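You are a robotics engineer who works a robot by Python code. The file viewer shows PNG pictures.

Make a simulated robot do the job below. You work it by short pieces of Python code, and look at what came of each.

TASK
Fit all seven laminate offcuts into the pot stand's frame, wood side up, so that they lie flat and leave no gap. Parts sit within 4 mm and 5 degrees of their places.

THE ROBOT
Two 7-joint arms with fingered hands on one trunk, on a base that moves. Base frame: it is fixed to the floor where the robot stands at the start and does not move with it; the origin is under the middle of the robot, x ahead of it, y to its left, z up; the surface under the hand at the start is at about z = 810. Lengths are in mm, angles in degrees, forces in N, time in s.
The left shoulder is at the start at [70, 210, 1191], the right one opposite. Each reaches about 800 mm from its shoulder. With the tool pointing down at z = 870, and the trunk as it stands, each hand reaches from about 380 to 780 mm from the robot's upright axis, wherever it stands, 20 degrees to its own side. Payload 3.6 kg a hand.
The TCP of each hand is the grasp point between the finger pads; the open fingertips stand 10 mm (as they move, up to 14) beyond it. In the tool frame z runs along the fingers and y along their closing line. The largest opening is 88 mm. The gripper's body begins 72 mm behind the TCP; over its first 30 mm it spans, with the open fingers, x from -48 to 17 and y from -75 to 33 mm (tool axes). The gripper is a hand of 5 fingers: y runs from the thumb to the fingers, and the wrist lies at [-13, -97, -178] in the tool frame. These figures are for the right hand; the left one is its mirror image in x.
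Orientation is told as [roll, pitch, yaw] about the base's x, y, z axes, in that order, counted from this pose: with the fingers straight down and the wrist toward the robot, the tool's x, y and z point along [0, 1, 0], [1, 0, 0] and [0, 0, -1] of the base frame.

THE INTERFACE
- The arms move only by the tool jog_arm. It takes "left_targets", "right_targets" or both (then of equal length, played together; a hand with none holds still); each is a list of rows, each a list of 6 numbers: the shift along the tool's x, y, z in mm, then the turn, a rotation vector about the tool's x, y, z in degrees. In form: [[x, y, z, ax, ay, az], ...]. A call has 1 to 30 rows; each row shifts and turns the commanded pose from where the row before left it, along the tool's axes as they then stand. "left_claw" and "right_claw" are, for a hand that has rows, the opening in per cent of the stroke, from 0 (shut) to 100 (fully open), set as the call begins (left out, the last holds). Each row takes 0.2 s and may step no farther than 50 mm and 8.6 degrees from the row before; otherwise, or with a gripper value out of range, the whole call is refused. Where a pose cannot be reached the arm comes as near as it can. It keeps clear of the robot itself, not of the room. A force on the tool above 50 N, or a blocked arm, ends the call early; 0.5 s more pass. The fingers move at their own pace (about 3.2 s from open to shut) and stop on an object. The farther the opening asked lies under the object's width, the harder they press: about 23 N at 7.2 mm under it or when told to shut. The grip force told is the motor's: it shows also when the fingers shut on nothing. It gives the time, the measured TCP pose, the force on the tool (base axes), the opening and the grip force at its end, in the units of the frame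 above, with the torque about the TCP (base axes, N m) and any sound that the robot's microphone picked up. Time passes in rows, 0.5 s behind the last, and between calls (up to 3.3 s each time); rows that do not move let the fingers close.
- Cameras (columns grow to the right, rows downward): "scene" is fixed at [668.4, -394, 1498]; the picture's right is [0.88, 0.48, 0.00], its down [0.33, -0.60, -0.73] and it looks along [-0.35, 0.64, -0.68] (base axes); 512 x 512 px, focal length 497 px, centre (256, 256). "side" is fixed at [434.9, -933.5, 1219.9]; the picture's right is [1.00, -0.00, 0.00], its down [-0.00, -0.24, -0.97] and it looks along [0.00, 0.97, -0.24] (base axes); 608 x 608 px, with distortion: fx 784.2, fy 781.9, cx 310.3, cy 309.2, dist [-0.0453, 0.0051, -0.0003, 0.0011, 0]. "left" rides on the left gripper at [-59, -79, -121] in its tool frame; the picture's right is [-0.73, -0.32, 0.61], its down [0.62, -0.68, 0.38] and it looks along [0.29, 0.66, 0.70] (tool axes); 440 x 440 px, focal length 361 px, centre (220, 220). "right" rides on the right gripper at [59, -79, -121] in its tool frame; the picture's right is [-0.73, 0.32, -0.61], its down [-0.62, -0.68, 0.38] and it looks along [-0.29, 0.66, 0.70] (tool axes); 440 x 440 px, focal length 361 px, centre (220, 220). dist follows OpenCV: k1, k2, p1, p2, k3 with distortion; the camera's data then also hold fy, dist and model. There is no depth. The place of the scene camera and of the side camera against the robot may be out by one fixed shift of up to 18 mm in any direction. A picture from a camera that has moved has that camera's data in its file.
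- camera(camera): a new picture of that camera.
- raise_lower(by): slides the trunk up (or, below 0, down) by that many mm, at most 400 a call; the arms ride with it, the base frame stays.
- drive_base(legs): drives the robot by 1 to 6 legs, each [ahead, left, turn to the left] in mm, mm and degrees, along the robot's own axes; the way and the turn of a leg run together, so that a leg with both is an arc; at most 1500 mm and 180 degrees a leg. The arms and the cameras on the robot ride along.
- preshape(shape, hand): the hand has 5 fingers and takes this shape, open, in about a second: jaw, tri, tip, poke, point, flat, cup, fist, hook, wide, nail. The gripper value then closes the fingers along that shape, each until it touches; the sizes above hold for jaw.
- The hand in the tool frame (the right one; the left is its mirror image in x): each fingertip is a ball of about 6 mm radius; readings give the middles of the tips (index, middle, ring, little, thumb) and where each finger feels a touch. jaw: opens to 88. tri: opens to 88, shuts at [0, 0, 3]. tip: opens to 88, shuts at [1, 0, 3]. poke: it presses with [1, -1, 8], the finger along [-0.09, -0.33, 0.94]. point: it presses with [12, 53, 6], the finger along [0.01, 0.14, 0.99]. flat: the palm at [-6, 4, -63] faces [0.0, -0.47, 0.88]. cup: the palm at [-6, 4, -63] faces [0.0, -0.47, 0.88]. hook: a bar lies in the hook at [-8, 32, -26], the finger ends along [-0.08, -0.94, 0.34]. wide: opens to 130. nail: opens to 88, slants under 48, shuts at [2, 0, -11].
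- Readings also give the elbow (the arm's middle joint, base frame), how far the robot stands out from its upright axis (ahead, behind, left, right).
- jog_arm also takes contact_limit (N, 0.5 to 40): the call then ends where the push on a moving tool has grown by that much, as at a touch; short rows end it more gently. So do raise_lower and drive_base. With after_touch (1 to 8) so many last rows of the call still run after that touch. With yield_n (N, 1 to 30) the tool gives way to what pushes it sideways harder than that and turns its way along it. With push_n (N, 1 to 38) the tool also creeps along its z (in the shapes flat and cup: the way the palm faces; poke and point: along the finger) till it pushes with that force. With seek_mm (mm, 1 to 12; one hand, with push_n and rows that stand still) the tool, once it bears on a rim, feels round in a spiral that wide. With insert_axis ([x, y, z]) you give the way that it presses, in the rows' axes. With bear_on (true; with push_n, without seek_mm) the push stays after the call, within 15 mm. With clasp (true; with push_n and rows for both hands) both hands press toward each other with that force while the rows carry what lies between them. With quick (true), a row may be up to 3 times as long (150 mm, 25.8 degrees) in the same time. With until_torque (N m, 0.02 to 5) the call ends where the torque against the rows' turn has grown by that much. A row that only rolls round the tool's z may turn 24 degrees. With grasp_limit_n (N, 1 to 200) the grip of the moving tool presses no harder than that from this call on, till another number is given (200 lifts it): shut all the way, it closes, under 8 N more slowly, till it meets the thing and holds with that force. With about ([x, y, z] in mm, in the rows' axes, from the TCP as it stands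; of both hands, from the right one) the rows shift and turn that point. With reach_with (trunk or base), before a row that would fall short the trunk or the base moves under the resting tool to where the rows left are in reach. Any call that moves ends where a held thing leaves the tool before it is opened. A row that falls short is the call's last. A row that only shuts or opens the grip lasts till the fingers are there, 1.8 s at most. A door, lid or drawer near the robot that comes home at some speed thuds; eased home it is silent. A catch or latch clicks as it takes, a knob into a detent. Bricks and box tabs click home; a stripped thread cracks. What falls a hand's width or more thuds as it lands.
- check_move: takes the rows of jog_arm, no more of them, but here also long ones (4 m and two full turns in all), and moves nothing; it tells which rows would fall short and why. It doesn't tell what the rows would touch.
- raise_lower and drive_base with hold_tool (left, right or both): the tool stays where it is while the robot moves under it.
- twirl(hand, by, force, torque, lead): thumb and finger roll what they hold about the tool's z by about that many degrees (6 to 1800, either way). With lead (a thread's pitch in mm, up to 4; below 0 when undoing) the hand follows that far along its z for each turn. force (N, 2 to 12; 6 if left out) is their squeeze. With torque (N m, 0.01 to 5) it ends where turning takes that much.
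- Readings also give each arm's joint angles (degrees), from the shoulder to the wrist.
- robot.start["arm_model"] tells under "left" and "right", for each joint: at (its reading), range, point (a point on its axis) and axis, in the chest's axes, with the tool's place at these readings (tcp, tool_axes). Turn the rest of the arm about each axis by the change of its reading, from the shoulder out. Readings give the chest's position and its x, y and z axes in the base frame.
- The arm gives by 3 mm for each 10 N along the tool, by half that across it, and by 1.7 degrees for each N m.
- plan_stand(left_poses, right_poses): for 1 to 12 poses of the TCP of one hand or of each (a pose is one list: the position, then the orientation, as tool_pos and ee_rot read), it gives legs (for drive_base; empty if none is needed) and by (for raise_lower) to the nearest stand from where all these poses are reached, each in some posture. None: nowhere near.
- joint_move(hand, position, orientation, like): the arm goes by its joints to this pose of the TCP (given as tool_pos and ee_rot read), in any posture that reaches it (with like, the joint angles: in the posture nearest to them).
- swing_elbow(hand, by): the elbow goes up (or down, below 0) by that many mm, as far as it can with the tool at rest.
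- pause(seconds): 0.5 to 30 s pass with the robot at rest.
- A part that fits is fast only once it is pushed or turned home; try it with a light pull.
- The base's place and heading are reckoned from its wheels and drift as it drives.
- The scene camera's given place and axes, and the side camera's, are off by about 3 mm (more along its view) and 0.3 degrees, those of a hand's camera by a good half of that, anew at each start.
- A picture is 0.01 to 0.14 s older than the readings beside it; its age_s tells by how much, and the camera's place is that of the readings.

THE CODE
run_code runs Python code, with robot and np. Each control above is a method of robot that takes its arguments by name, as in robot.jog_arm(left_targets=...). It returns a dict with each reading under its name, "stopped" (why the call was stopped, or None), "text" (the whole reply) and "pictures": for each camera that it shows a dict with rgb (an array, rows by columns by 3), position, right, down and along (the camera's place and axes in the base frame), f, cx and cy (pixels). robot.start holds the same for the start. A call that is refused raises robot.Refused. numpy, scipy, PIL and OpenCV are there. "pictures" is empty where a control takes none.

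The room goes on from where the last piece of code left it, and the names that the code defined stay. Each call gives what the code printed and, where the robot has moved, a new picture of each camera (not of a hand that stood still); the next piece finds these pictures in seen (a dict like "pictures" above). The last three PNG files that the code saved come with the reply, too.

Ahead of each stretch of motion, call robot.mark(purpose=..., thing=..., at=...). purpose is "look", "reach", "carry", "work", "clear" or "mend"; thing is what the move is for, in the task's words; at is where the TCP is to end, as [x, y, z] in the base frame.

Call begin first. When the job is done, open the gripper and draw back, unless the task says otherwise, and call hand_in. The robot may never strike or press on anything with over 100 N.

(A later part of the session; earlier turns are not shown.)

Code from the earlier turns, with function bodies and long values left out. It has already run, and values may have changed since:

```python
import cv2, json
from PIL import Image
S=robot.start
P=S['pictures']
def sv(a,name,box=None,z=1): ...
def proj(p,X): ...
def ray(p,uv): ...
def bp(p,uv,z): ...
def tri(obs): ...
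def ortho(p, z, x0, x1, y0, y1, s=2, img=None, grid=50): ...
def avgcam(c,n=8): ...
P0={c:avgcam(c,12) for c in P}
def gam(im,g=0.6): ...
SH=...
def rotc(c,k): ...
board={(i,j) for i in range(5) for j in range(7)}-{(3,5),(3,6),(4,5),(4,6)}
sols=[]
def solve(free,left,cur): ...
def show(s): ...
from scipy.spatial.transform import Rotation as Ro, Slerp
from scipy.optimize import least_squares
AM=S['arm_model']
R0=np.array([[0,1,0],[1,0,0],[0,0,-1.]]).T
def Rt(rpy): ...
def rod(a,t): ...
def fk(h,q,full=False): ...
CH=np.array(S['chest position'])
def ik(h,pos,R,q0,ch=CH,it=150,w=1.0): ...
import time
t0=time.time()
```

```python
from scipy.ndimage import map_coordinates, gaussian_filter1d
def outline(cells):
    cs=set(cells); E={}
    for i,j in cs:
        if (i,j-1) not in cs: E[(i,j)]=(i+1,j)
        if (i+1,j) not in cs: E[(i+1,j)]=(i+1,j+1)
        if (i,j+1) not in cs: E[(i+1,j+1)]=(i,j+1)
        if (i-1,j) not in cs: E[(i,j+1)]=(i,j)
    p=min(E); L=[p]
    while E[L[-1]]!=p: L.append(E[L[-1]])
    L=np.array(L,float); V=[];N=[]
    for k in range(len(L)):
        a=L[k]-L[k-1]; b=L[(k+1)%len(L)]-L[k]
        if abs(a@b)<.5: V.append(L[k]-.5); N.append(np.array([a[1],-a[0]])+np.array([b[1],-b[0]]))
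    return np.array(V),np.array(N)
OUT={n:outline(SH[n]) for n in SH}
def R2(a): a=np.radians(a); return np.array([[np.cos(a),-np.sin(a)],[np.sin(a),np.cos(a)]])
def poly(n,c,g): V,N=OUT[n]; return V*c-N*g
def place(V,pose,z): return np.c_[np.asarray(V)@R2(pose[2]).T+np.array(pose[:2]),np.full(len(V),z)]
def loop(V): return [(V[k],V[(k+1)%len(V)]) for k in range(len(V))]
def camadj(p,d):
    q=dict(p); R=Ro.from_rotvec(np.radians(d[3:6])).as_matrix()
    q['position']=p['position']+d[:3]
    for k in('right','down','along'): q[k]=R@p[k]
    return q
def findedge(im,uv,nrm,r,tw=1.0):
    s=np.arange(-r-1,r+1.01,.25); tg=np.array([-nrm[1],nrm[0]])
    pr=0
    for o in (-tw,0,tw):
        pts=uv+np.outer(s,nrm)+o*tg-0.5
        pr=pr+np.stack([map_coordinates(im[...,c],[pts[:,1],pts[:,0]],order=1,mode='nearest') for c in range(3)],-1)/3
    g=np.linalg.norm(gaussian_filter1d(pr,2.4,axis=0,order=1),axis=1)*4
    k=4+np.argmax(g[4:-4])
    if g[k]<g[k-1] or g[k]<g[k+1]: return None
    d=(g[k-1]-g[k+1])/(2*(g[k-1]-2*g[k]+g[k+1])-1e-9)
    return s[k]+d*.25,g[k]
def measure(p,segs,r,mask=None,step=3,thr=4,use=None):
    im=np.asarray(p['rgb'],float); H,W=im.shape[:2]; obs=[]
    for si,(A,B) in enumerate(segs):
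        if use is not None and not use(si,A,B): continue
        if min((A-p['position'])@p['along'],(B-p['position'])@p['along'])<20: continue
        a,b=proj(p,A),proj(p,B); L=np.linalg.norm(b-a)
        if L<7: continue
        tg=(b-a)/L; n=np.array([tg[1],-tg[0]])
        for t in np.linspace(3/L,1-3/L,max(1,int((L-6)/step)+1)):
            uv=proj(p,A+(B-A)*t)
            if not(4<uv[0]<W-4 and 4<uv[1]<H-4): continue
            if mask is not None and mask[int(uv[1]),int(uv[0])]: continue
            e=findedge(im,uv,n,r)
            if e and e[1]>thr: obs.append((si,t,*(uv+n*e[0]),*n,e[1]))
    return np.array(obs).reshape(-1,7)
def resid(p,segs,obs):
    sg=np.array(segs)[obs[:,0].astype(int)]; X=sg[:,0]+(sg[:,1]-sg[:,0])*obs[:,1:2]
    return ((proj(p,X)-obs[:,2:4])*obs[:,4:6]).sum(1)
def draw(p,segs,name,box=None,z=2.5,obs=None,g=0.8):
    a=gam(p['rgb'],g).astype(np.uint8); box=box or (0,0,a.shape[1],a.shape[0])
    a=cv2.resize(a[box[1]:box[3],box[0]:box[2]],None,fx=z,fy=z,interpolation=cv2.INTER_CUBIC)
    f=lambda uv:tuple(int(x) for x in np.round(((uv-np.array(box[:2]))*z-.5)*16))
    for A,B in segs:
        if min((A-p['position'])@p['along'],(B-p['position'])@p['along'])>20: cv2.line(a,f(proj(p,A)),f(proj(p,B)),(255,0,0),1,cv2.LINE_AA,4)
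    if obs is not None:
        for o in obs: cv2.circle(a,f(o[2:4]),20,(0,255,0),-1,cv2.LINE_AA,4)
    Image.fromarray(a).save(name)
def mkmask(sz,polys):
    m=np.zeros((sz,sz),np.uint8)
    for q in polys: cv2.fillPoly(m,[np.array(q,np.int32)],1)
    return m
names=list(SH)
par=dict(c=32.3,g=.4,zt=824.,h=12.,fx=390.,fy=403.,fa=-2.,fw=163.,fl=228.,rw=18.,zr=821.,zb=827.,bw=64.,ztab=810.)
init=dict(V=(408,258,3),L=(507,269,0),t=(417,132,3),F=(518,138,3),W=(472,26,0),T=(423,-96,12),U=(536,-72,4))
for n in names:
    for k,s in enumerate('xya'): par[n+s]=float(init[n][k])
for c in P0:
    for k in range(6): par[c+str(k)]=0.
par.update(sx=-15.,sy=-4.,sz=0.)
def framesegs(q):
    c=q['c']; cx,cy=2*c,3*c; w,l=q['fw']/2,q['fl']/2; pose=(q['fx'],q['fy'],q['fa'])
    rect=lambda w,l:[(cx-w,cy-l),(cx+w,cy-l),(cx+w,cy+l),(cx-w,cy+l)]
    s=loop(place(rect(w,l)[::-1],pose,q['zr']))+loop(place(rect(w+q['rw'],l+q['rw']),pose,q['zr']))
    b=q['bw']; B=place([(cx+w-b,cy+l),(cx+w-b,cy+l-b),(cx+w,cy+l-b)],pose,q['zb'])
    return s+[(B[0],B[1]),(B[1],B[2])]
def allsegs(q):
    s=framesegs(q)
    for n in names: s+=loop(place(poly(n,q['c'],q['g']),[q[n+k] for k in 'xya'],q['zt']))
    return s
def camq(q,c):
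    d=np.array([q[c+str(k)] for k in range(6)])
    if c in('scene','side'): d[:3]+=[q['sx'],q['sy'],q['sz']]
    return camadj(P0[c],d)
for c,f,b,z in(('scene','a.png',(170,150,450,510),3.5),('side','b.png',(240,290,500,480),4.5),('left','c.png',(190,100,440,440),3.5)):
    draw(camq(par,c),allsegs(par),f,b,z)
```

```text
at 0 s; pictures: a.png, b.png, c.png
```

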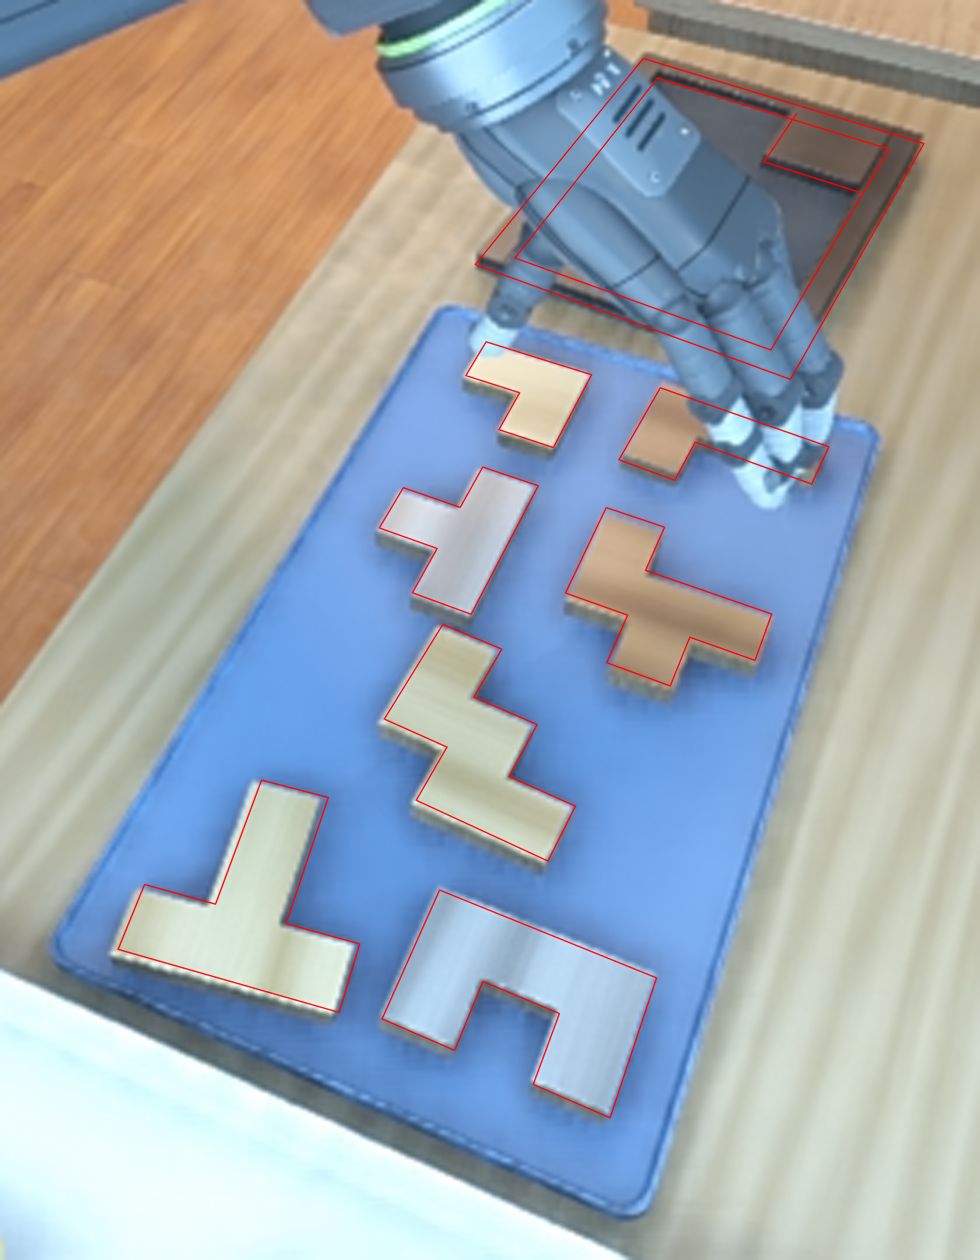

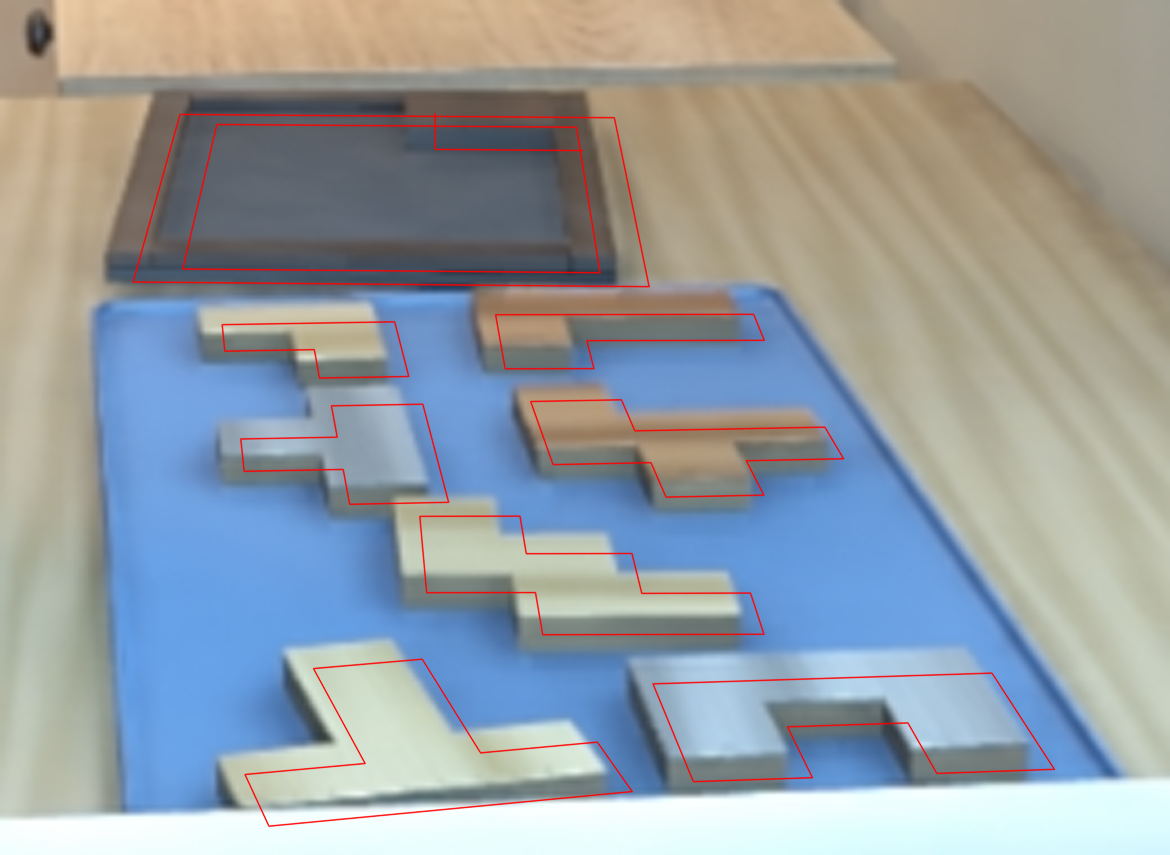

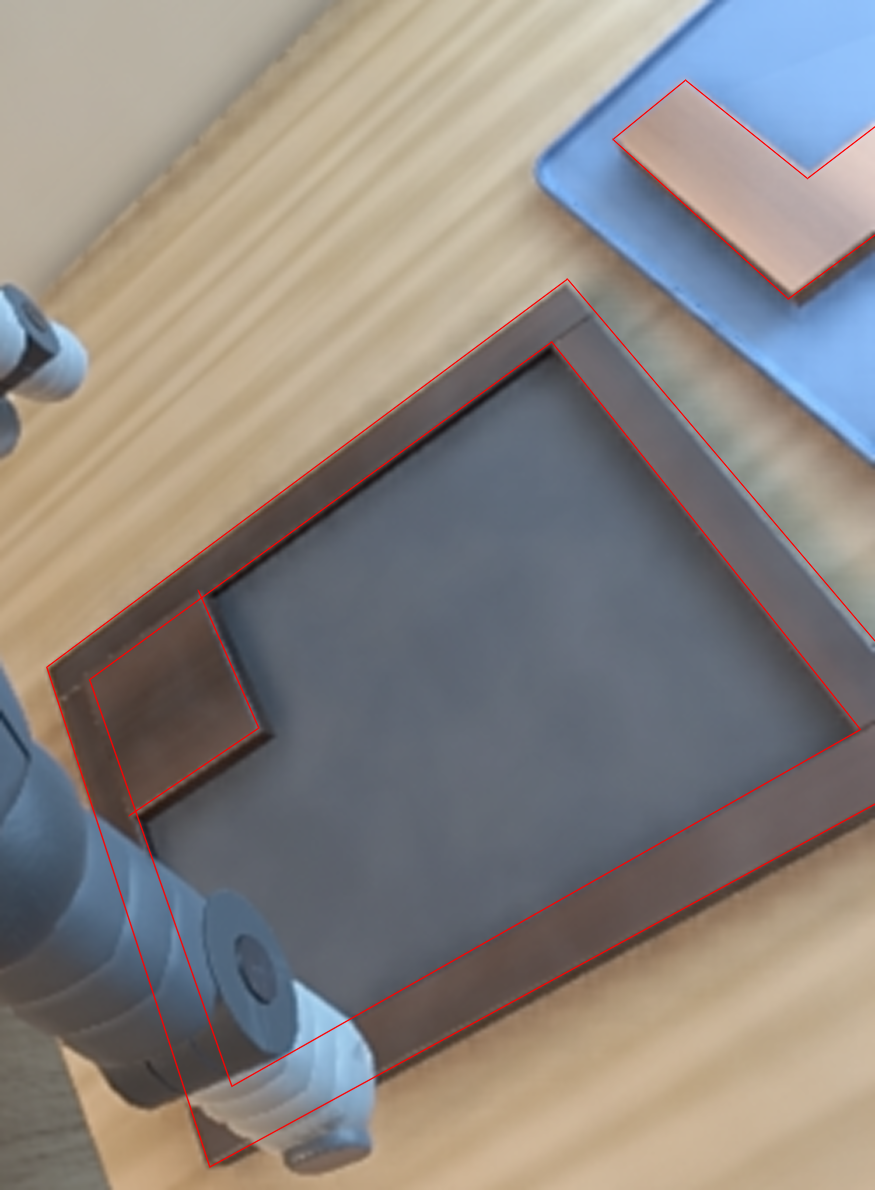

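```python
def allsegs2(q):
    s=allsegs(q); out=list(s)
    for k,(A,B) in enumerate(s):
        zb=q['zf'] if (k<4 or k in(8,9)) else q['ztab'] if k<8 else q['zt']-q['h']
        out.append((np.r_[A[:2],zb],np.r_[B[:2],zb]))
    return out
par['zf']=815.;NT=len(allsegs(par))
def facing(p,A,B,h):
    d=B-A; n=np.array([d[1],-d[0],0]); M=(A+B)/2
    if n@(p['position']-M)<0: return 0.
    t=proj(p,B)-proj(p,A); t/=np.linalg.norm(t)
    return abs((proj(p,M+[0,0,h])-proj(p,M))@np.array([t[1],-t[0]]))
MK={'scene':mkmask(512,[[(275,150),(345,150),(360,175),(396,206),(400,235),(414,255),(410,282),(390,300),(368,270),(355,245),(330,233),(317,254),(301,254),(303,240),(318,212),(280,185)]]),
'left':mkmask(440,[[(0,130),(120,130),(220,190),(215,215),(180,260),(205,315),(270,360),(300,400),(300,440),(0,440)]]),
'right':mkmask(440,[[(135,440),(150,360),(440,100),(440,440)]]),
'side':mkmask(608,[[(0,474),(608,456),(608,608),(0,608)]])}
par.update(side0=8.,side2=-8.)
pri={k:(0,3. if k[-1] in'012' else .3) for c in('scene','side') for k in[c+str(i) for i in range(6)]}
pri.update({k:(0,1.6 if k[-1] in'012' else .17) for c in('left','right') for k in[c+str(i) for i in range(6)]})
pri.update(sx=(0,10),sy=(0,10),sz=(0,10),ztab=(810,3))
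keys=list(par)
for r in(3,2.5,2,1.5,1.5):
    sg=allsegs2(par); OB={}
    for c in P0:
        p=camq(par,c)
        def use(si,A,B):
            f=facing(p,A,B,6 if si%NT<4 else 11)
            return (f>3.5 and r<=2) if si>=NT else (f<.3 or f>2.2)
        OB[c]=measure(p,sg,r,MK[c],use=use)
    def fun(x):
        q=dict(zip(keys,x)); sg=allsegs2(q)
        return np.concatenate([resid(camq(q,c),sg,OB[c])/.6 for c in P0]+[[(q[k]-m)/s for k,(m,s) in pri.items()]])
    res=least_squares(fun,[par[k] for k in keys],loss='soft_l1',max_nfev=15)
    par=dict(zip(keys,res.x))
    print(r,{c:(len(OB[c]),round(np.median(abs(resid(camq(par,c),allsegs2(par),OB[c]))),2)) for c in P0})
print({k:round(v,2) for k,v in par.items()})
for c,f,b,z in(('scene','a.png',(170,150,450,510),3.5),('side','b.png',(240,290,500,480),4.5),('left','c.png',(190,100,440,440),3.5)):
    draw(camq(par,c),allsegs(par),f,b,z,OB[c])
```

```text
3 {'scene': (327, np.float64(0.12)), 'right': (102, np.float64(0.09)), 'left': (374, np.float64(0.63)), 'side': (426, np.float64(0.24))}
2.5 {'scene': (329, np.float64(0.08)), 'right': (119, np.float64(0.07)), 'left': (387, np.float64(0.7)), 'side': (417, np.float64(0.21))}
2 {'scene': (340, np.float64(0.1)), 'right': (119, np.float64(0.07)), 'left': (377, np.float64(0.68)), 'side': (444, np.float64(0.21))}
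1.5 {'scene': (339, np.float64(0.09)), 'right': (119, np.float64(0.06)), 'left': (365, np.float64(0.62)), 'side': (453, np.float64(0.19))}
1.5 {'scene': (339, np.float64(0.09)), 'right': (119, np.float64(0.07)), 'left': (362, np.float64(0.63)), 'side': (458, np.float64(0.2))}
{'c': np.float64(31.97), 'g': np.float64(0.06), 'zt': np.float64(827.58), 'h': np.float64(-890.87), 'fx': np.float64(387.66), 'fy': np.float64(399.73), 'fa': np.float64(-1.79), 'fw': np.float64(159.56), 'fl': np.float64(220.91), 'rw': np.float64(18.78), 'zr': np.float64(826.28), 'zb': np.float64(831.6), 'bw': np.float64(62.57), 'ztab': np.float64(809.84), 'Vx': np.float64(408.63), 'Vy': np.float64(248.86), 'Va': np.float64(4.45), 'Lx': np.float64(507.28), 'Ly': np.float64(266.51), 'La': np.float64(0.67), 'tx': np.float64(418.35), 'ty': np.float64(123.52), 'ta': np.float64(4.42), 'Fx': np.float64(520.76), 'Fy': np.float64(128.31), 'Fa': np.float64(4.74), 'Wx': np.float64(472.54), 'Wy': np.float64(19.28), 'Wa': np.float64(0.95), 'Tx': np.float64(423.74), 'Ty': np.float64(-101.98), 'Ta': np.float64(13.09), 'Ux': np.float64(536.2), 'Uy': np.float64(-73.62), 'Ua': np.float64(4.43), 'scene0': np.float64(-1.67), 'scene1': np.float64(-0.49), 'scene2': np.float64(-0.72), 'scene3': np.float64(-0.18), 'scene4': np.float64(0.1), 'scene5': np.float64(0.33), 'right0': np.float64(-0.43), 'right1': np.float64(-1.22), 'right2': np.float64(0.82), 'right3': np.float64(-0.13), 'right4': np.float64(0.02), 'right5': np.float64(0.1), 'left0': np.float64(0.64), 'left1': np.float64(1.22), 'left2': np.float64(-0.69), 'left3': np.float64(-0.46), 'left4': np.float64(-0.08), 'left5': np.float64(-0.04), 'side0': np.float64(0.85), 'side1': np.float64(0.5), 'side2': np.float64(0.53), 'side3': np.float64(-0.27), 'side4': np.float64(-0.01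), 'side5': np.float64(-0.13), 'sx': np.float64(-10.26), 'sy': np.float64(0.0), 'sz': np.float64(-2.04), 'zf': np.float64(27691.33)}
at 0 s; pictures: a.png, b.png, c.png
```

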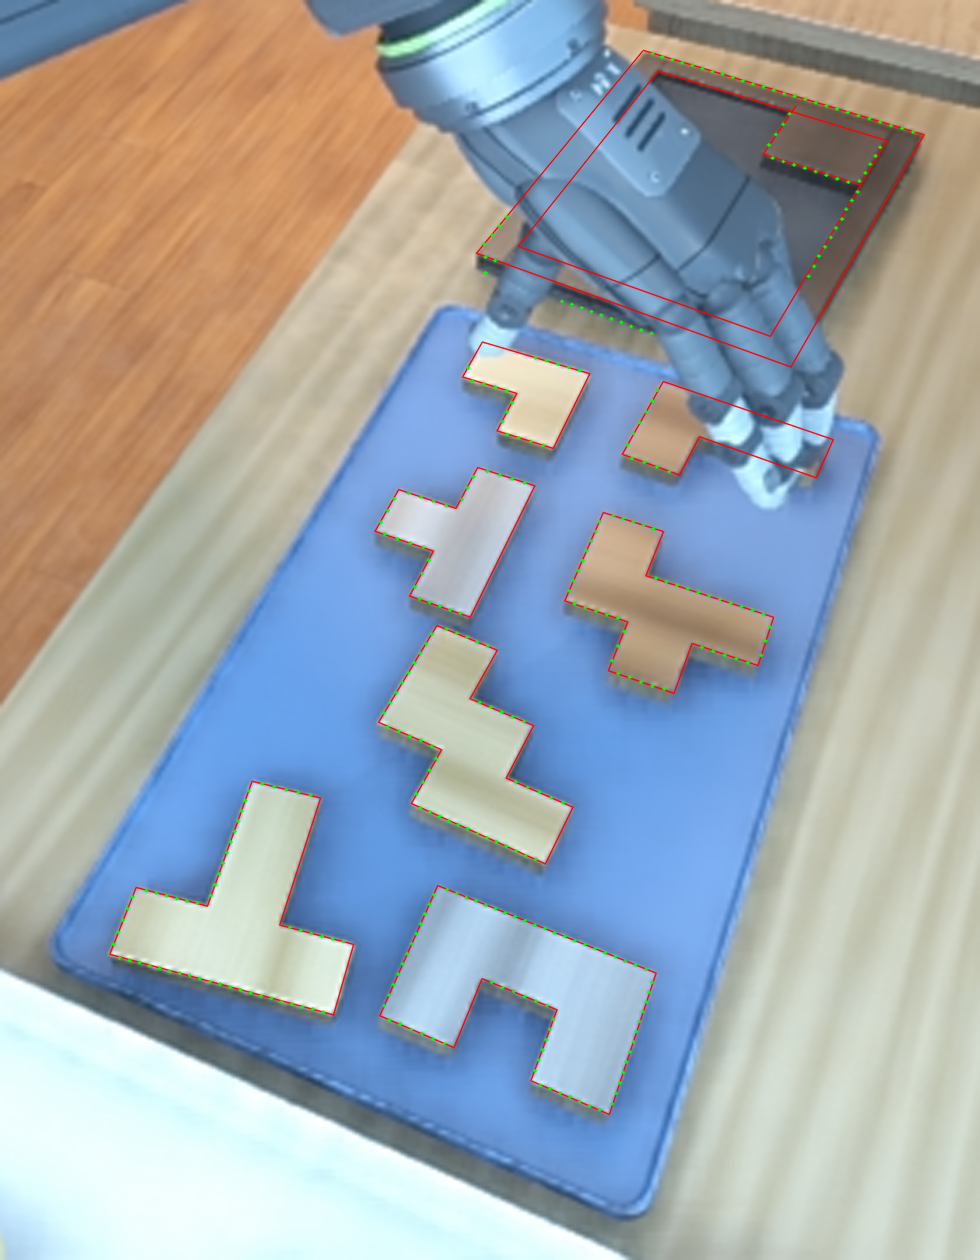

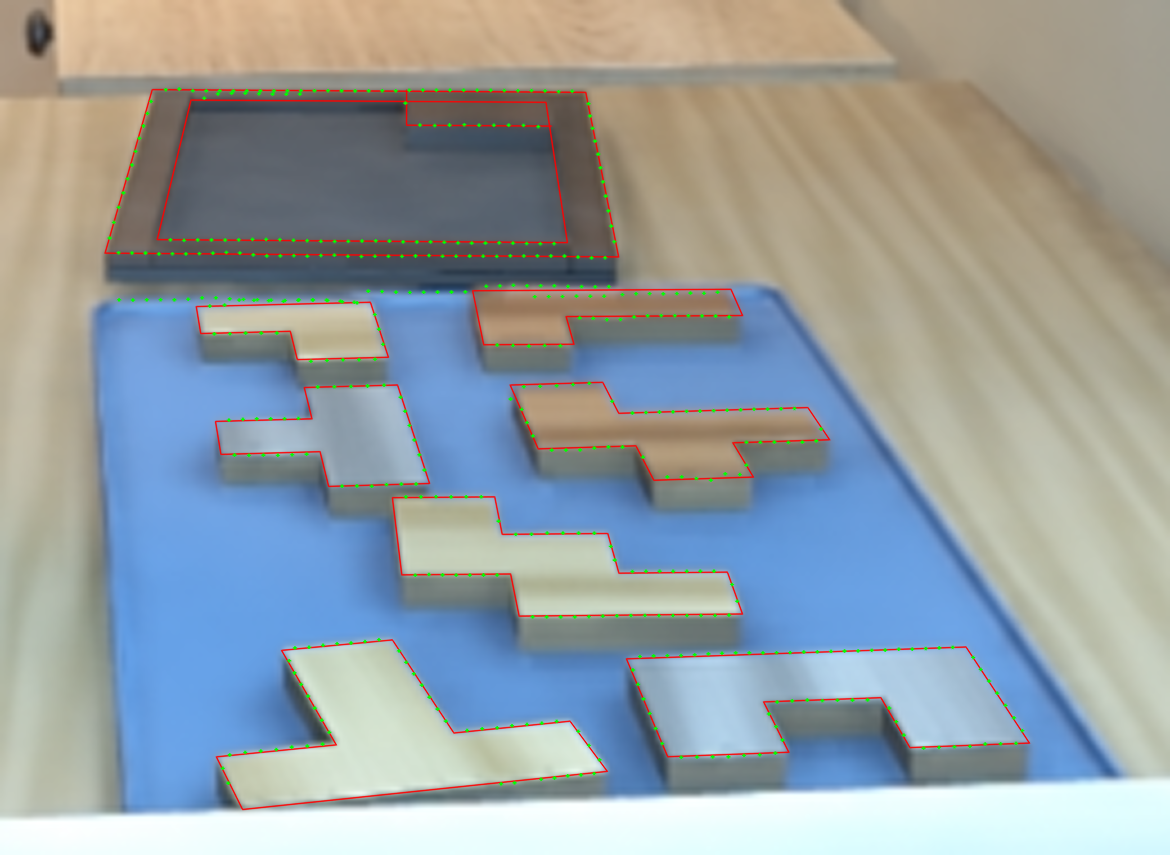

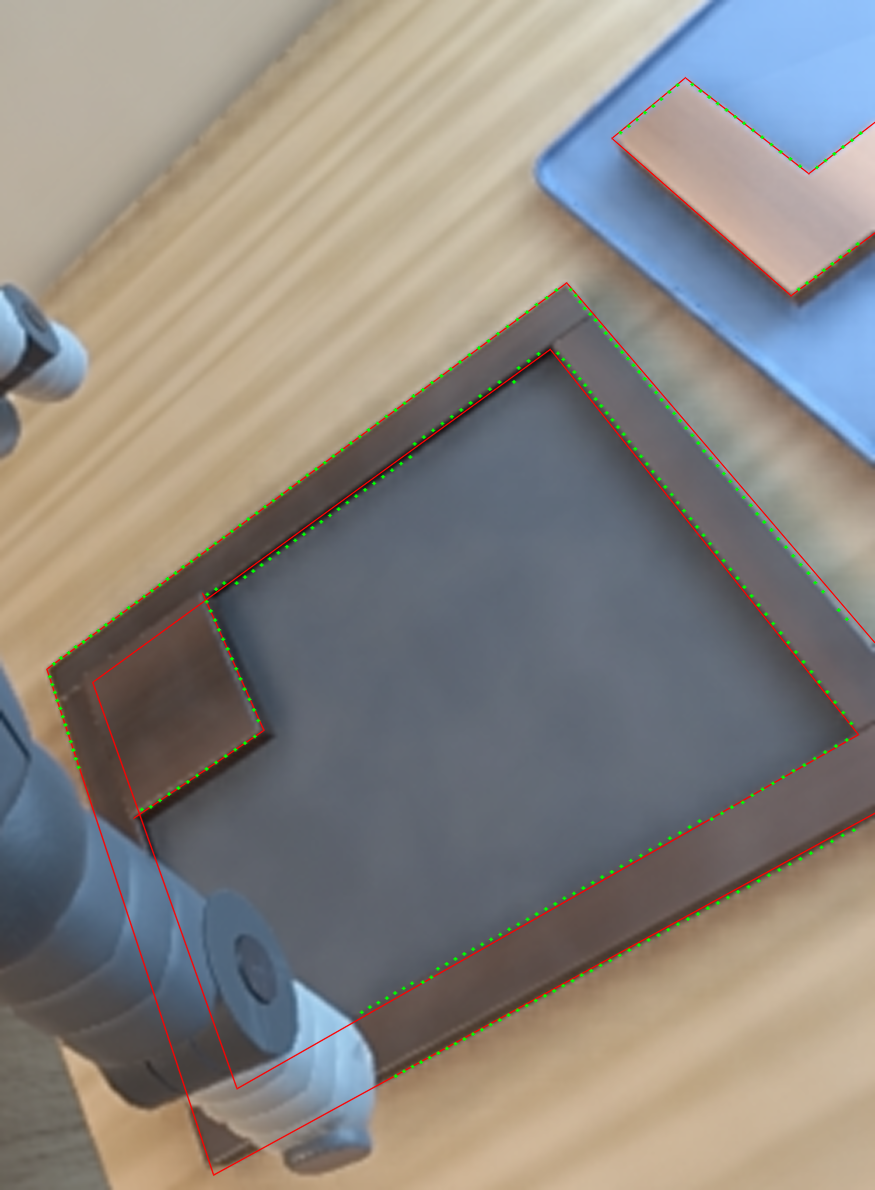

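```python
def findedge(im,uv,nrm,r,tw=1.0,pol=0):
    s=np.arange(-r-1.5,r+1.51,.25); tg=np.array([-nrm[1],nrm[0]])
    pr=0
    for o in (-tw,0,tw):
        pts=uv+np.outer(s,nrm)+o*tg-0.5
        pr=pr+np.stack([map_coordinates(im[...,c],[pts[:,1],pts[:,0]],order=1,mode='nearest') for c in range(3)],-1)/3
    G=gaussian_filter1d(pr,2.2,axis=0,order=1)*4
    g=np.linalg.norm(G,axis=1)
    if pol: g=g*(G.sum(1)*pol>0)
    k=6+np.argmax(g[6:-6])
    if g[k]<=g[k-1] or g[k]<=g[k+1]: return None
    d=(g[k-1]-g[k+1])/(2*(g[k-1]-2*g[k]+g[k+1])-1e-9)
    return s[k]+d*.25,g[k]
def measure(p,segs,r,mask=None,step=3,thr=4,use=None,vis=None):
    # use(si,A,B) -> None (skip) or polarity (brightness going outward: -1, 0, +1)
    im=np.asarray(p['rgb'],float); H,W=im.shape[:2]; obs=[]
    for si,(A,B) in enumerate(segs):
        if min((A-p['position'])@p['along'],(B-p['position'])@p['along'])<20: continue
        pol=0 if use is None else use(si,A,B)
        if pol is None: continue
        a,b=proj(p,A),proj(p,B); L=np.linalg.norm(b-a)
        if L<7: continue
        tg=(b-a)/L; n=np.array([tg[1],-tg[0]])
        d=(B-A)/np.linalg.norm(B-A)
        if (proj(p,A+np.array([d[1],-d[0],0]))-a)@n<0: n=-n
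        for t in np.linspace(3/L,1-3/L,min(400,max(1,int((L-6)/step)+1))):
            X=A+(B-A)*t; uv=proj(p,X)
            if not(4<uv[0]<W-4 and 4<uv[1]<H-4): continue
            if mask is not None and mask[int(uv[1]),int(uv[0])]: continue
            if vis is not None and not vis(X,si): continue
            e=findedge(im,uv,n,r,pol=pol)
            if e and e[1]>thr: obs.append((si,t,*(uv+n*e[0]),*n,e[1]))
    return np.array(obs).reshape(-1,7)
def framesegs(q):
    c=q['c']; cx,cy=2*c,3*c; w,l=q['fw']/2,q['fl']/2; pose=(q['fx'],q['fy'],q['fa']); b=q['bw']
    rect=lambda w,l:[(cx-w,cy-l),(cx+w,cy-l),(cx+w,cy+l),(cx-w,cy+l)]
    I=place([(cx+w,cy+l-b),(cx+w,cy-l),(cx-w,cy-l),(cx-w,cy+l),(cx+w-b,cy+l)],pose,q['zr'])
    s=loop(I)[:4]+loop(place(rect(w+q['rw'],l+q['rw']),pose,q['zr']))
    B=place([(cx+w-b,cy+l),(cx+w-b,cy+l-b),(cx+w,cy+l-b)],pose,q['zb'])
    return s+[(B[0],B[1]),(B[1],B[2])]
par.update(h=9.5,zf=820.,zr=825.,ztab=815.,zb=829.5,fw=162.,fl=225.,rw=16.5,fx=388.)
pri.update(h=(10,3),zf=(819,6),ztab=(812,6),zb=(829,6))
for r in(2.5,2,1.5,1.5,1.25):
    sg=allsegs2(par); OB={}
    for c in P0:
        p=camq(par,c)
        def use(si,A,B):
            f=facing(p,A,B,5 if si%NT<4 else 10)
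            if 4<=si%NT<8:
                if si>=NT: return 1 if f>.5 else None
                return 1 if f==0 else (-1 if f>3.5 else None)
            if si>=NT: return (0 if si%NT>9 else 1) if f>3 else None
            return 0 if f<.3 else (-1 if f>2.2 else None)
        OB[c]=measure(p,sg,r,MK[c],use=use)
    res=least_squares(fun,[par[k] for k in keys],loss='cauchy',max_nfev=20)
    par=dict(zip(keys,res.x))
    print(r,{c:(len(OB[c]),round(float(np.median(abs(resid(camq(par,c),allsegs2(par),OB[c])))),2)) for c in P0})
sd=np.sqrt(np.diag(np.linalg.inv(res.jac.T@res.jac)))
print(', '.join(f'{k}={v:.2f}({s:.1f})' for (k,v),s in zip(par.items(),sd)))
for c,f,b,z in(('scene','a.png',(290,150,450,280),7),('side','b.png',(240,290,500,480),4.5),('left','c.png',(190,100,440,440),3.5)):
    draw(camq(par,c),allsegs(par),f,b,z,OB[c])
```

```text
2.5 {'scene': (380, 0.1), 'right': (119, 0.06), 'left': (338, 0.16), 'side': (537, 0.2)}
2 {'scene': (447, 0.12), 'right': (119, 0.06), 'left': (347, 0.16), 'side': (531, 0.2)}
1.5 {'scene': (449, 0.12), 'right': (119, 0.06), 'left': (346, 0.18), 'side': (528, 0.19)}
1.5 {'scene': (447, 0.11), 'right': (119, 0.06), 'left': (347, 0.18), 'side': (530, 0.19)}
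1.25 {'scene': (446, 0.12), 'right': (119, 0.06), 'left': (347, 0.18), 'side': (537, 0.19)}
c=32.01(0.2), g=0.10(0.1), zt=827.31(2.7), h=11.02(0.2), fx=391.71(2.8), fy=403.89(2.0), fa=-2.11(0.1), fw=162.58(1.1), fl=226.15(1.5), rw=16.76(0.2), zr=826.43(2.7), zb=830.99(2.7), bw=65.14(0.6), ztab=811.61(2.7), Vx=412.39(2.9), Vy=251.28(1.8), Va=4.77(1.1), Lx=510.69(3.1), Ly=268.58(1.7), La=0.53(0.4), tx=421.61(2.9), ty=125.44(1.8), ta=4.22(0.5), Fx=524.03(3.2), Fy=130.09(1.8), Fa=4.31(0.4), Wx=475.31(3.1), Wy=20.73(2.1), Wa=0.55(0.3), Tx=426.30(3.1), Ty=-100.51(2.6), Ta=12.81(0.3), Ux=538.84(3.3), Uy=-72.71(2.4), Ua=4.26(0.2), scene0=-0.41(2.5), scene1=-2.63(7.8), scene2=0.06(2.4), scene3=0.02(0.1), scene4=0.15(0.2), scene5=0.10(0.1), right0=1.34(3.3), right1=-0.58(1.7), right2=0.96(2.2), right3=-0.06(0.2), right4=-0.13(0.3), right5=0.00(0.1), left0=-0.84(2.2), left1=0.57(1.7), left2=-1.31(2.8), left3=-0.08(0.1), left4=-0.61(0.3), left5=0.03(0.1), side0=-0.05(2.5), side1=3.07(9.4), side2=-0.41(2.4), side3=-0.14(0.1), side4=-0.05(0.1), side5=-0.30(0.1), sx=-9.49(4.9), sy=0.13(7.7), sz=-4.46(3.6), zf=820.07(2.7)
at 0 s; pictures: a.png, b.png, c.png
```

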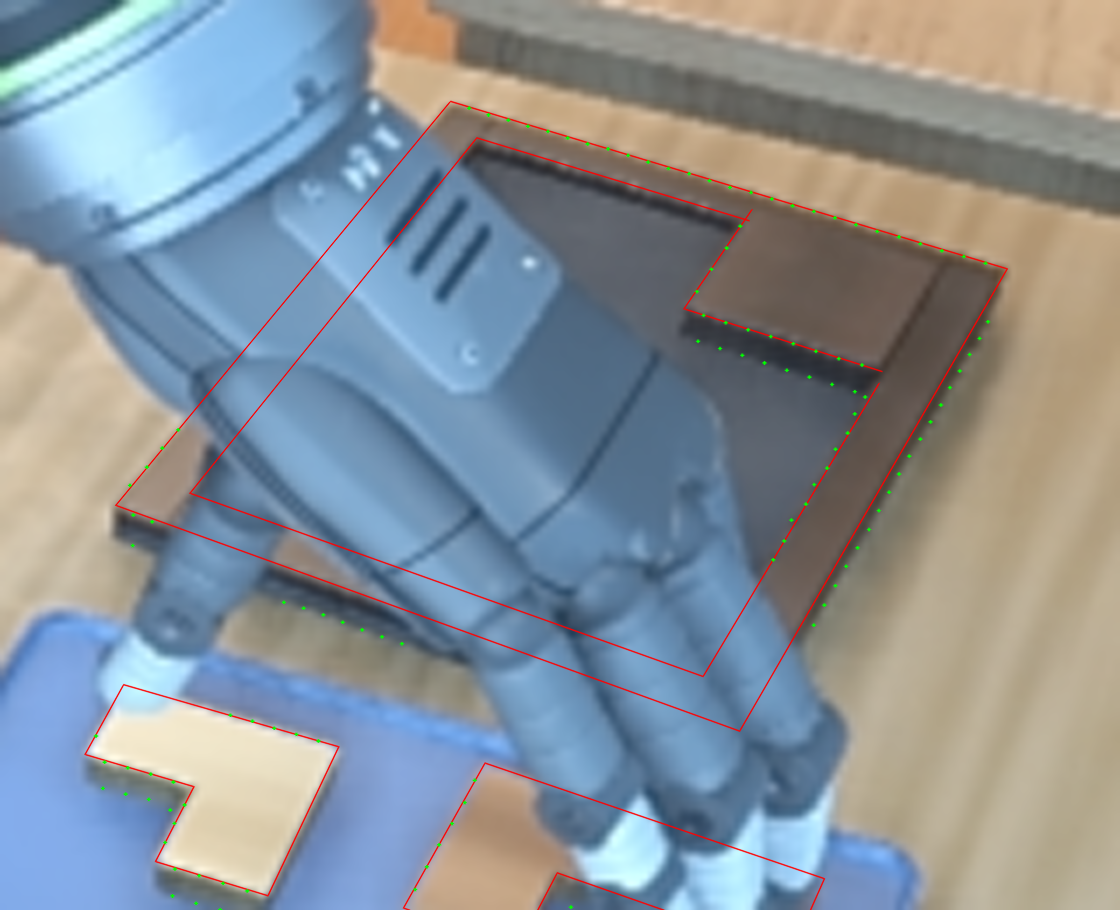

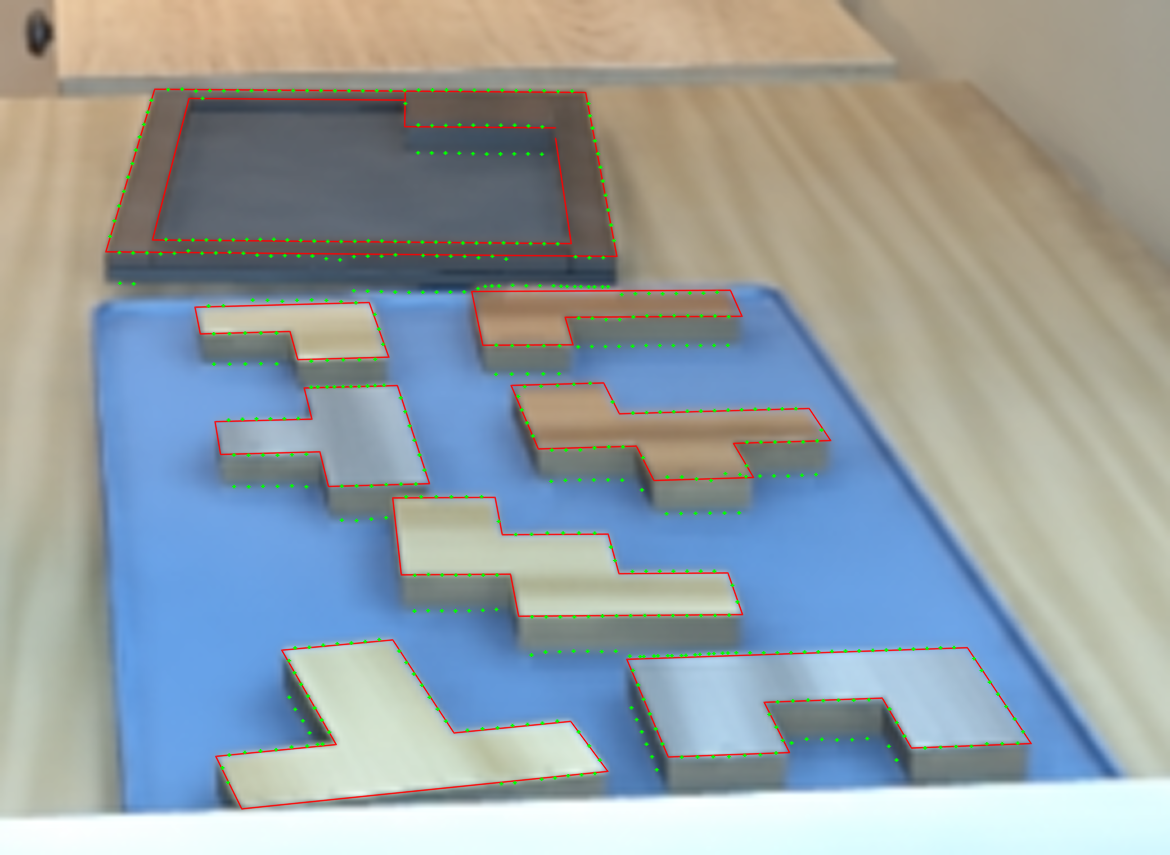

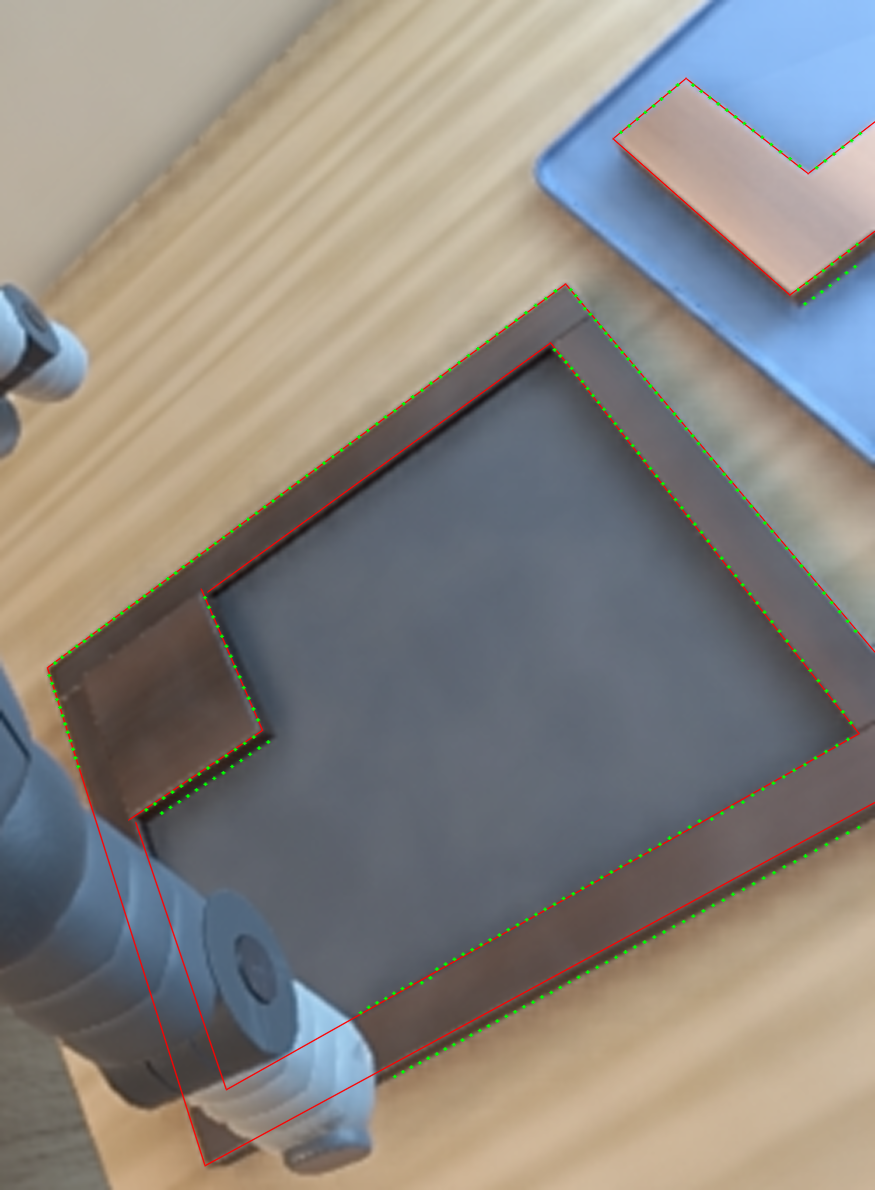

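```python
sol=sols[0]; C=32.
def cellw(i,j,q=None):
    q=q or par; return np.array([q['fx'],q['fy']])+R2(q['fa'])@np.array([i,j])*C
def goalpose(n):
    k,off,_=sol[n]; return np.r_[cellw(*off),par['fa']+90*k]
def matpose(n): return np.array([par[n+k] for k in 'xya'])
ROT=dict(L=0,W=-90,F=-90,t=90,T=90,U=180,V=180)
def job(n,i,j,psi):
    G=goalpose(n); M=matpose(n); w=cellw(i,j); loc=R2(-G[2])@(w-G[:2])
    return np.r_[M[:2]+R2(M[2])@loc,psi-ROT[n]+M[2]],np.r_[w,psi+par['fa']]
J={'Ly-':('L',1,6,-90),'Ly+':('L',1,6,90),'Lx':('L',0,5,0),'Wx':('W',.5,4,0),'Wy':('W',1,4.5,-90),'tx':('t',3,3,0),'ty':('t',3,3.5,90),'Fx':('F',.5,2,0),'Fy':('F',2,3,-90),'Tx':('T',4,1,0),'Ty':('T',3,2,90),'Uy':('U',1,0,90),'Vy':('V',3,.5,90)}
for k,v in J.items(): print(k,[np.round(a).tolist() for a in job(*v)])
def best(h,p3,ch):
    q=[20,60,0,90,0,-40,0]
    for f in(0,.5):
        q,e,mg=ik(h,(p3[0],p3[1],828),Rt([0,0,p3[2]*f]),q,ch,it=20)
    q,e,mg=ik(h,(p3[0],p3[1],828),Rt([0,0,p3[2]]),q,ch,it=50)
    return mg if e<.01 else -1
t0=time.time()
for h,bys in(('left',(-100,0,100,200,300)),('right',(250,350,450,550))):
  for by in bys:
    for dz in(40,120):
        print(h,by,dz,' '.join(f"{k}:{best(h,job(*v)[0],CH+[30,by,dz]):.0f}/{best(h,job(*v)[1],CH+[30,by,dz]):.0f}" for k,v in J.items()))
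print(time.time()-t0)
pc=camq(par,'scene');ps=camq(par,'side')
print('table front',bp(pc,(130,407),811),bp(pc,(290,186),811),'back',bp(ps,(455,308),811),bp(ps,(600,445),811))
print('tray',tri([(pc,(128,411)),(ps,(197,476))]))
print('base',bp(pc,(160,365),250),bp(pc,(45,510),250))
```

```text
Ly- [[542.0, 301.0, -89.0], [431.0, 595.0, -92.0]]
Ly+ [[542.0, 301.0, 91.0], [431.0, 595.0, 88.0]]
Lx [[511.0, 269.0, 1.0], [398.0, 564.0, -2.0]]
Wx [[507.0, 37.0, 91.0], [412.0, 531.0, -2.0]]
Wy [[491.0, 53.0, 1.0], [429.0, 547.0, -92.0]]
tx [[419.0, 157.0, -86.0], [491.0, 496.0, -2.0]]
ty [[435.0, 159.0, 4.0], [492.0, 512.0, 88.0]]
Fx [[555.0, 148.0, 94.0], [410.0, 467.0, -2.0]]
Fy [[519.0, 194.0, 4.0], [459.0, 497.0, -92.0]]
Tx [[426.0, -101.0, -77.0], [521.0, 431.0, -2.0]]
Ty [[450.0, -62.0, 13.0], [490.0, 464.0, 88.0]]
Uy [[568.0, -38.0, -86.0], [424.0, 403.0, 88.0]]
Vy [[443.0, 270.0, -85.0], [488.0, 416.0, 88.0]]
left -100 40 Ly-:5/-1 Ly+:5/18 Lx:28/35 Wx:-1/39 Wy:5/-1 tx:24/38 ty:14/5 Fx:-1/36 Fy:19/-1 Tx:25/38 Ty:4/-1 Uy:22/9 Vy:17/8
left -100 120 Ly-:-1/-1 Ly+:11/-1 Lx:36/26 Wx:-1/40 Wy:20/-1 tx:29/37 ty:26/17 Fx:1/50 Fy:28/-1 Tx:34/44 Ty:13/9 Uy:24/11 Vy:19/10
left 0 40 Ly-:14/-1 Ly+:-1/4 Lx:18/34 Wx:-1/35 Wy:4/-1 tx:26/39 ty:4/8 Fx:-1/33 Fy:8/0 Tx:23/34 Ty:1/9 Uy:23/2 Vy:22/4
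left 0 120 Ly-:13/-1 Ly+:5/9 Lx:28/45 Wx:-1/46 Wy:16/-1 tx:33/47 ty:19/10 Fx:-1/41 Fy:21/-1 Tx:32/42 Ty:9/12 Uy:24/8 Vy:26/11
left 100 40 Ly-:19/3 Ly+:-1/9 Lx:7/31 Wx:-1/34 Wy:4/8 tx:26/32 ty:5/4 Fx:-1/25 Fy:4/11 Tx:21/26 Ty:-1/1 Uy:15/-1 Vy:25/-1
left 100 120 Ly-:20/-1 Ly+:-1/12 Lx:21/38 Wx:-1/42 Wy:13/9 tx:34/40 ty:15/10 Fx:-1/39 Fy:17/12 Tx:17/34 Ty:2/7 Uy:-1/2 Vy:31/4
left 200 40 Ly-:22/13 Ly+:-1/2 Lx:4/23 Wx:-1/22 Wy:1/16 tx:25/23 ty:4/-1 Fx:-1/17 Fy:4/17 Tx:0/16 Ty:-1/-1 Uy:-1/-1 Vy:26/-1
left 200 120 Ly-:24/15 Ly+:-1/7 Lx:17/37 Wx:-1/36 Wy:9/19 tx:33/32 ty:12/4 Fx:-1/31 Fy:14/20 Tx:-1/27 Ty:-1/1 Uy:-1/-1 Vy:33/-1
left 300 40 Ly-:23/19 Ly+:-1/-1 Lx:4/15 Wx:-1/15 Wy:-1/21 tx:24/11 ty:0/-1 Fx:-1/7 Fy:2/22 Tx:-1/6 Ty:-1/-1 Uy:-1/-1 Vy:25/-1
left 300 120 Ly-:27/22 Ly+:-1/1 Lx:14/29 Wx:-1/27 Wy:-1/25 tx:28/24 ty:7/-1 Fx:-1/22 Fy:12/25 Tx:-1/21 Ty:-1/-1 Uy:-1/-1 Vy:33/-1
right 250 40 Ly-:-1/-1 Ly+:23/-1 Lx:4/-1 Wx:20/-1 Wy:10/-1 tx:-1/-1 ty:4/-1 Fx:20/-1 Fy:4/-1 Tx:0/2 Ty:28/12 Uy:0/25 Vy:-1/22
right 250 120 Ly-:-1/-1 Ly+:27/-1 Lx:15/-1 Wx:22/-1 Wy:23/-1 tx:-1/-1 ty:18/-1 Fx:20/-1 Fy:18/-1 Tx:7/0 Ty:39/0 Uy:6/26 Vy:-1/15
right 350 40 Ly-:-1/-1 Ly+:22/12 Lx:4/-1 Wx:15/-1 Wy:22/-1 tx:-1/1 ty:11/23 Fx:16/3 Fy:10/-1 Tx:6/3 Ty:39/25 Uy:7/25 Vy:-1/25
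right 350 120 Ly-:-1/-1 Ly+:25/5 Lx:18/0 Wx:16/4 Wy:31/-1 tx:-1/9 ty:24/16 Fx:16/10 Fy:23/-1 Tx:11/13 Ty:48/26 Uy:11/32 Vy:-1/31
right 450 40 Ly-:-1/-1 Ly+:20/25 Lx:9/3 Wx:7/4 Wy:32/-1 tx:-1/3 ty:22/25 Fx:11/6 Fy:20/-1 Tx:1/4 Ty:41/25 Uy:6/26 Vy:-1/25
right 450 120 Ly-:-1/-1 Ly+:22/27 Lx:22/10 Wx:1/11 Wy:40/-1 tx:2/13 ty:33/31 Fx:7/14 Fy:29/-1 Tx:11/15 Ty:46/30 Uy:11/33 Vy:-1/30
right 550 40 Ly-:-1/-1 Ly+:16/25 Lx:20/6 Wx:-1/6 Wy:39/-1 tx:2/4 ty:32/25 Fx:-1/6 Fy:29/-1 Tx:18/4 Ty:32/24 Uy:8/26 Vy:-1/24
right 550 120 Ly-:2/-1 Ly+:16/32 Lx:30/15 Wx:-1/15 Wy:47/-1 tx:7/15 ty:43/30 Fx:-1/17 Fy:37/-1 Tx:26/18 Ty:29/29 Uy:-1/32 Vy:2/27
10.860607862472534
table front [ 299.24980219 -143.81405058  811.        ] [258.74677935 493.60978983 811.        ] back [752.30301134 707.0430603  811.        ] [799.97185903 -19.26754501 811.        ]
tray (array([ 312.81602882, -159.69780899,  838.12738233]), [array([-1., -1.]), array([1.6, 1. ])])
base [ -6.71235239 215.20005472 250.        ] [   1.21087715 -245.56111784  250.        ]
at 0 s; pictures: none, as the robot has not moved
```

```python
def fitpiece(p,n,x0,free,rs=(2,1.5,1.25),mask=None,step=2):
    x=np.array(x0,float)  # x,y,a,z,c,g
    sg=lambda x:loop(place(poly(n,x[4],x[5]),x[:3],x[3]))
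    for r in rs:
        def use(si,A,B):
            f=facing(p,A,B,10); return 0 if f<.3 else (-1 if f>2.5 else None)
        ob=measure(p,sg(x),r,mask,step=step,use=use)
        def f(v):
            y=x.copy(); y[free]=v; return resid(p,sg(y),ob)/.3
        rr=least_squares(f,x[free],loss='cauchy'); x[free]=rr.x
    return x,ob,np.median(abs(rr.fun))*.3
for c,ns in(('right','U'),('scene','UTWFt')):
  for gm in(1,2.2):
    p=camq(par,c); p['rgb']=gam(p['rgb'],gm)
    for n in ns:
        x,ob,e=fitpiece(p,n,[*matpose(n),par['zt'],32,.1],[0,1,2,4,5],mask=MK[c]); print(c,gm,n,x.round(2),len(ob),round(e,2))
sv(P0['right']['rgb'],'a.png',(0,300,160,440),7)
sv(gam(P0['scene']['rgb']),'b.png',(0,200,260,512),3.5)
print(robot.plan_stand(left_poses=[[491,53,828,0,0,1],[429,547,828,0,0,-92]]))
```

```text
right 1 U [ 4008.89 -3058.12     4.31   827.31    32.21  3236.3 ] 54 0.16
right 2.2 U [ -754.96  1044.35     4.29   827.31    15.68 -1214.61] 12 0.03
scene 1 U [ 5.3884e+02 -7.2900e+01  4.2700e+00  8.2731e+02  3.2000e+01  1.4000e-01] 104 0.05
scene 1 T [ 4.2641e+02 -1.0089e+02  1.2930e+01  8.2731e+02  3.2110e+01  9.0000e-02] 79 0.04
scene 1 W [ 4.7553e+02  2.0680e+01  5.6000e-01  8.2731e+02  3.2020e+01 -8.0000e-02] 68 0.05
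scene 1 F [ 5.2424e+02  1.3030e+02  4.2500e+00  8.2731e+02  3.1730e+01 -2.4000e-01] 67 0.06
scene 1 t [4.2171e+02 1.2555e+02 4.0800e+00 8.2731e+02 3.1980e+01 1.6000e-01] 38 0.05
scene 2.2 U [ 5.3883e+02 -7.2890e+01  4.2700e+00  8.2731e+02  3.2020e+01  2.8000e-01] 104 0.05
scene 2.2 T [ 4.2637e+02 -1.0087e+02  1.2910e+01  8.2731e+02  3.2110e+01  2.9000e-01] 78 0.05
scene 2.2 W [4.7556e+02 2.0640e+01 6.0000e-01 8.2731e+02 3.2020e+01 1.1000e-01] 67 0.04
scene 2.2 F [ 5.2421e+02  1.3019e+02  4.2300e+00  8.2731e+02  3.1800e+01 -3.0000e-02] 66 0.05
scene 2.2 t [4.2160e+02 1.2553e+02 4.0400e+00 8.2731e+02 3.2010e+01 4.0000e-01] 37 0.05
{'stopped': None, 'text': 'legs: [[0.0, 150.0, 0.0]]\nby: -100.0', 'legs': [[0.0, 150.0, 0.0]], 'by': -100.0, 'pictures': {}}
at 0 s; pictures: scene, side, a.png, b.png
```

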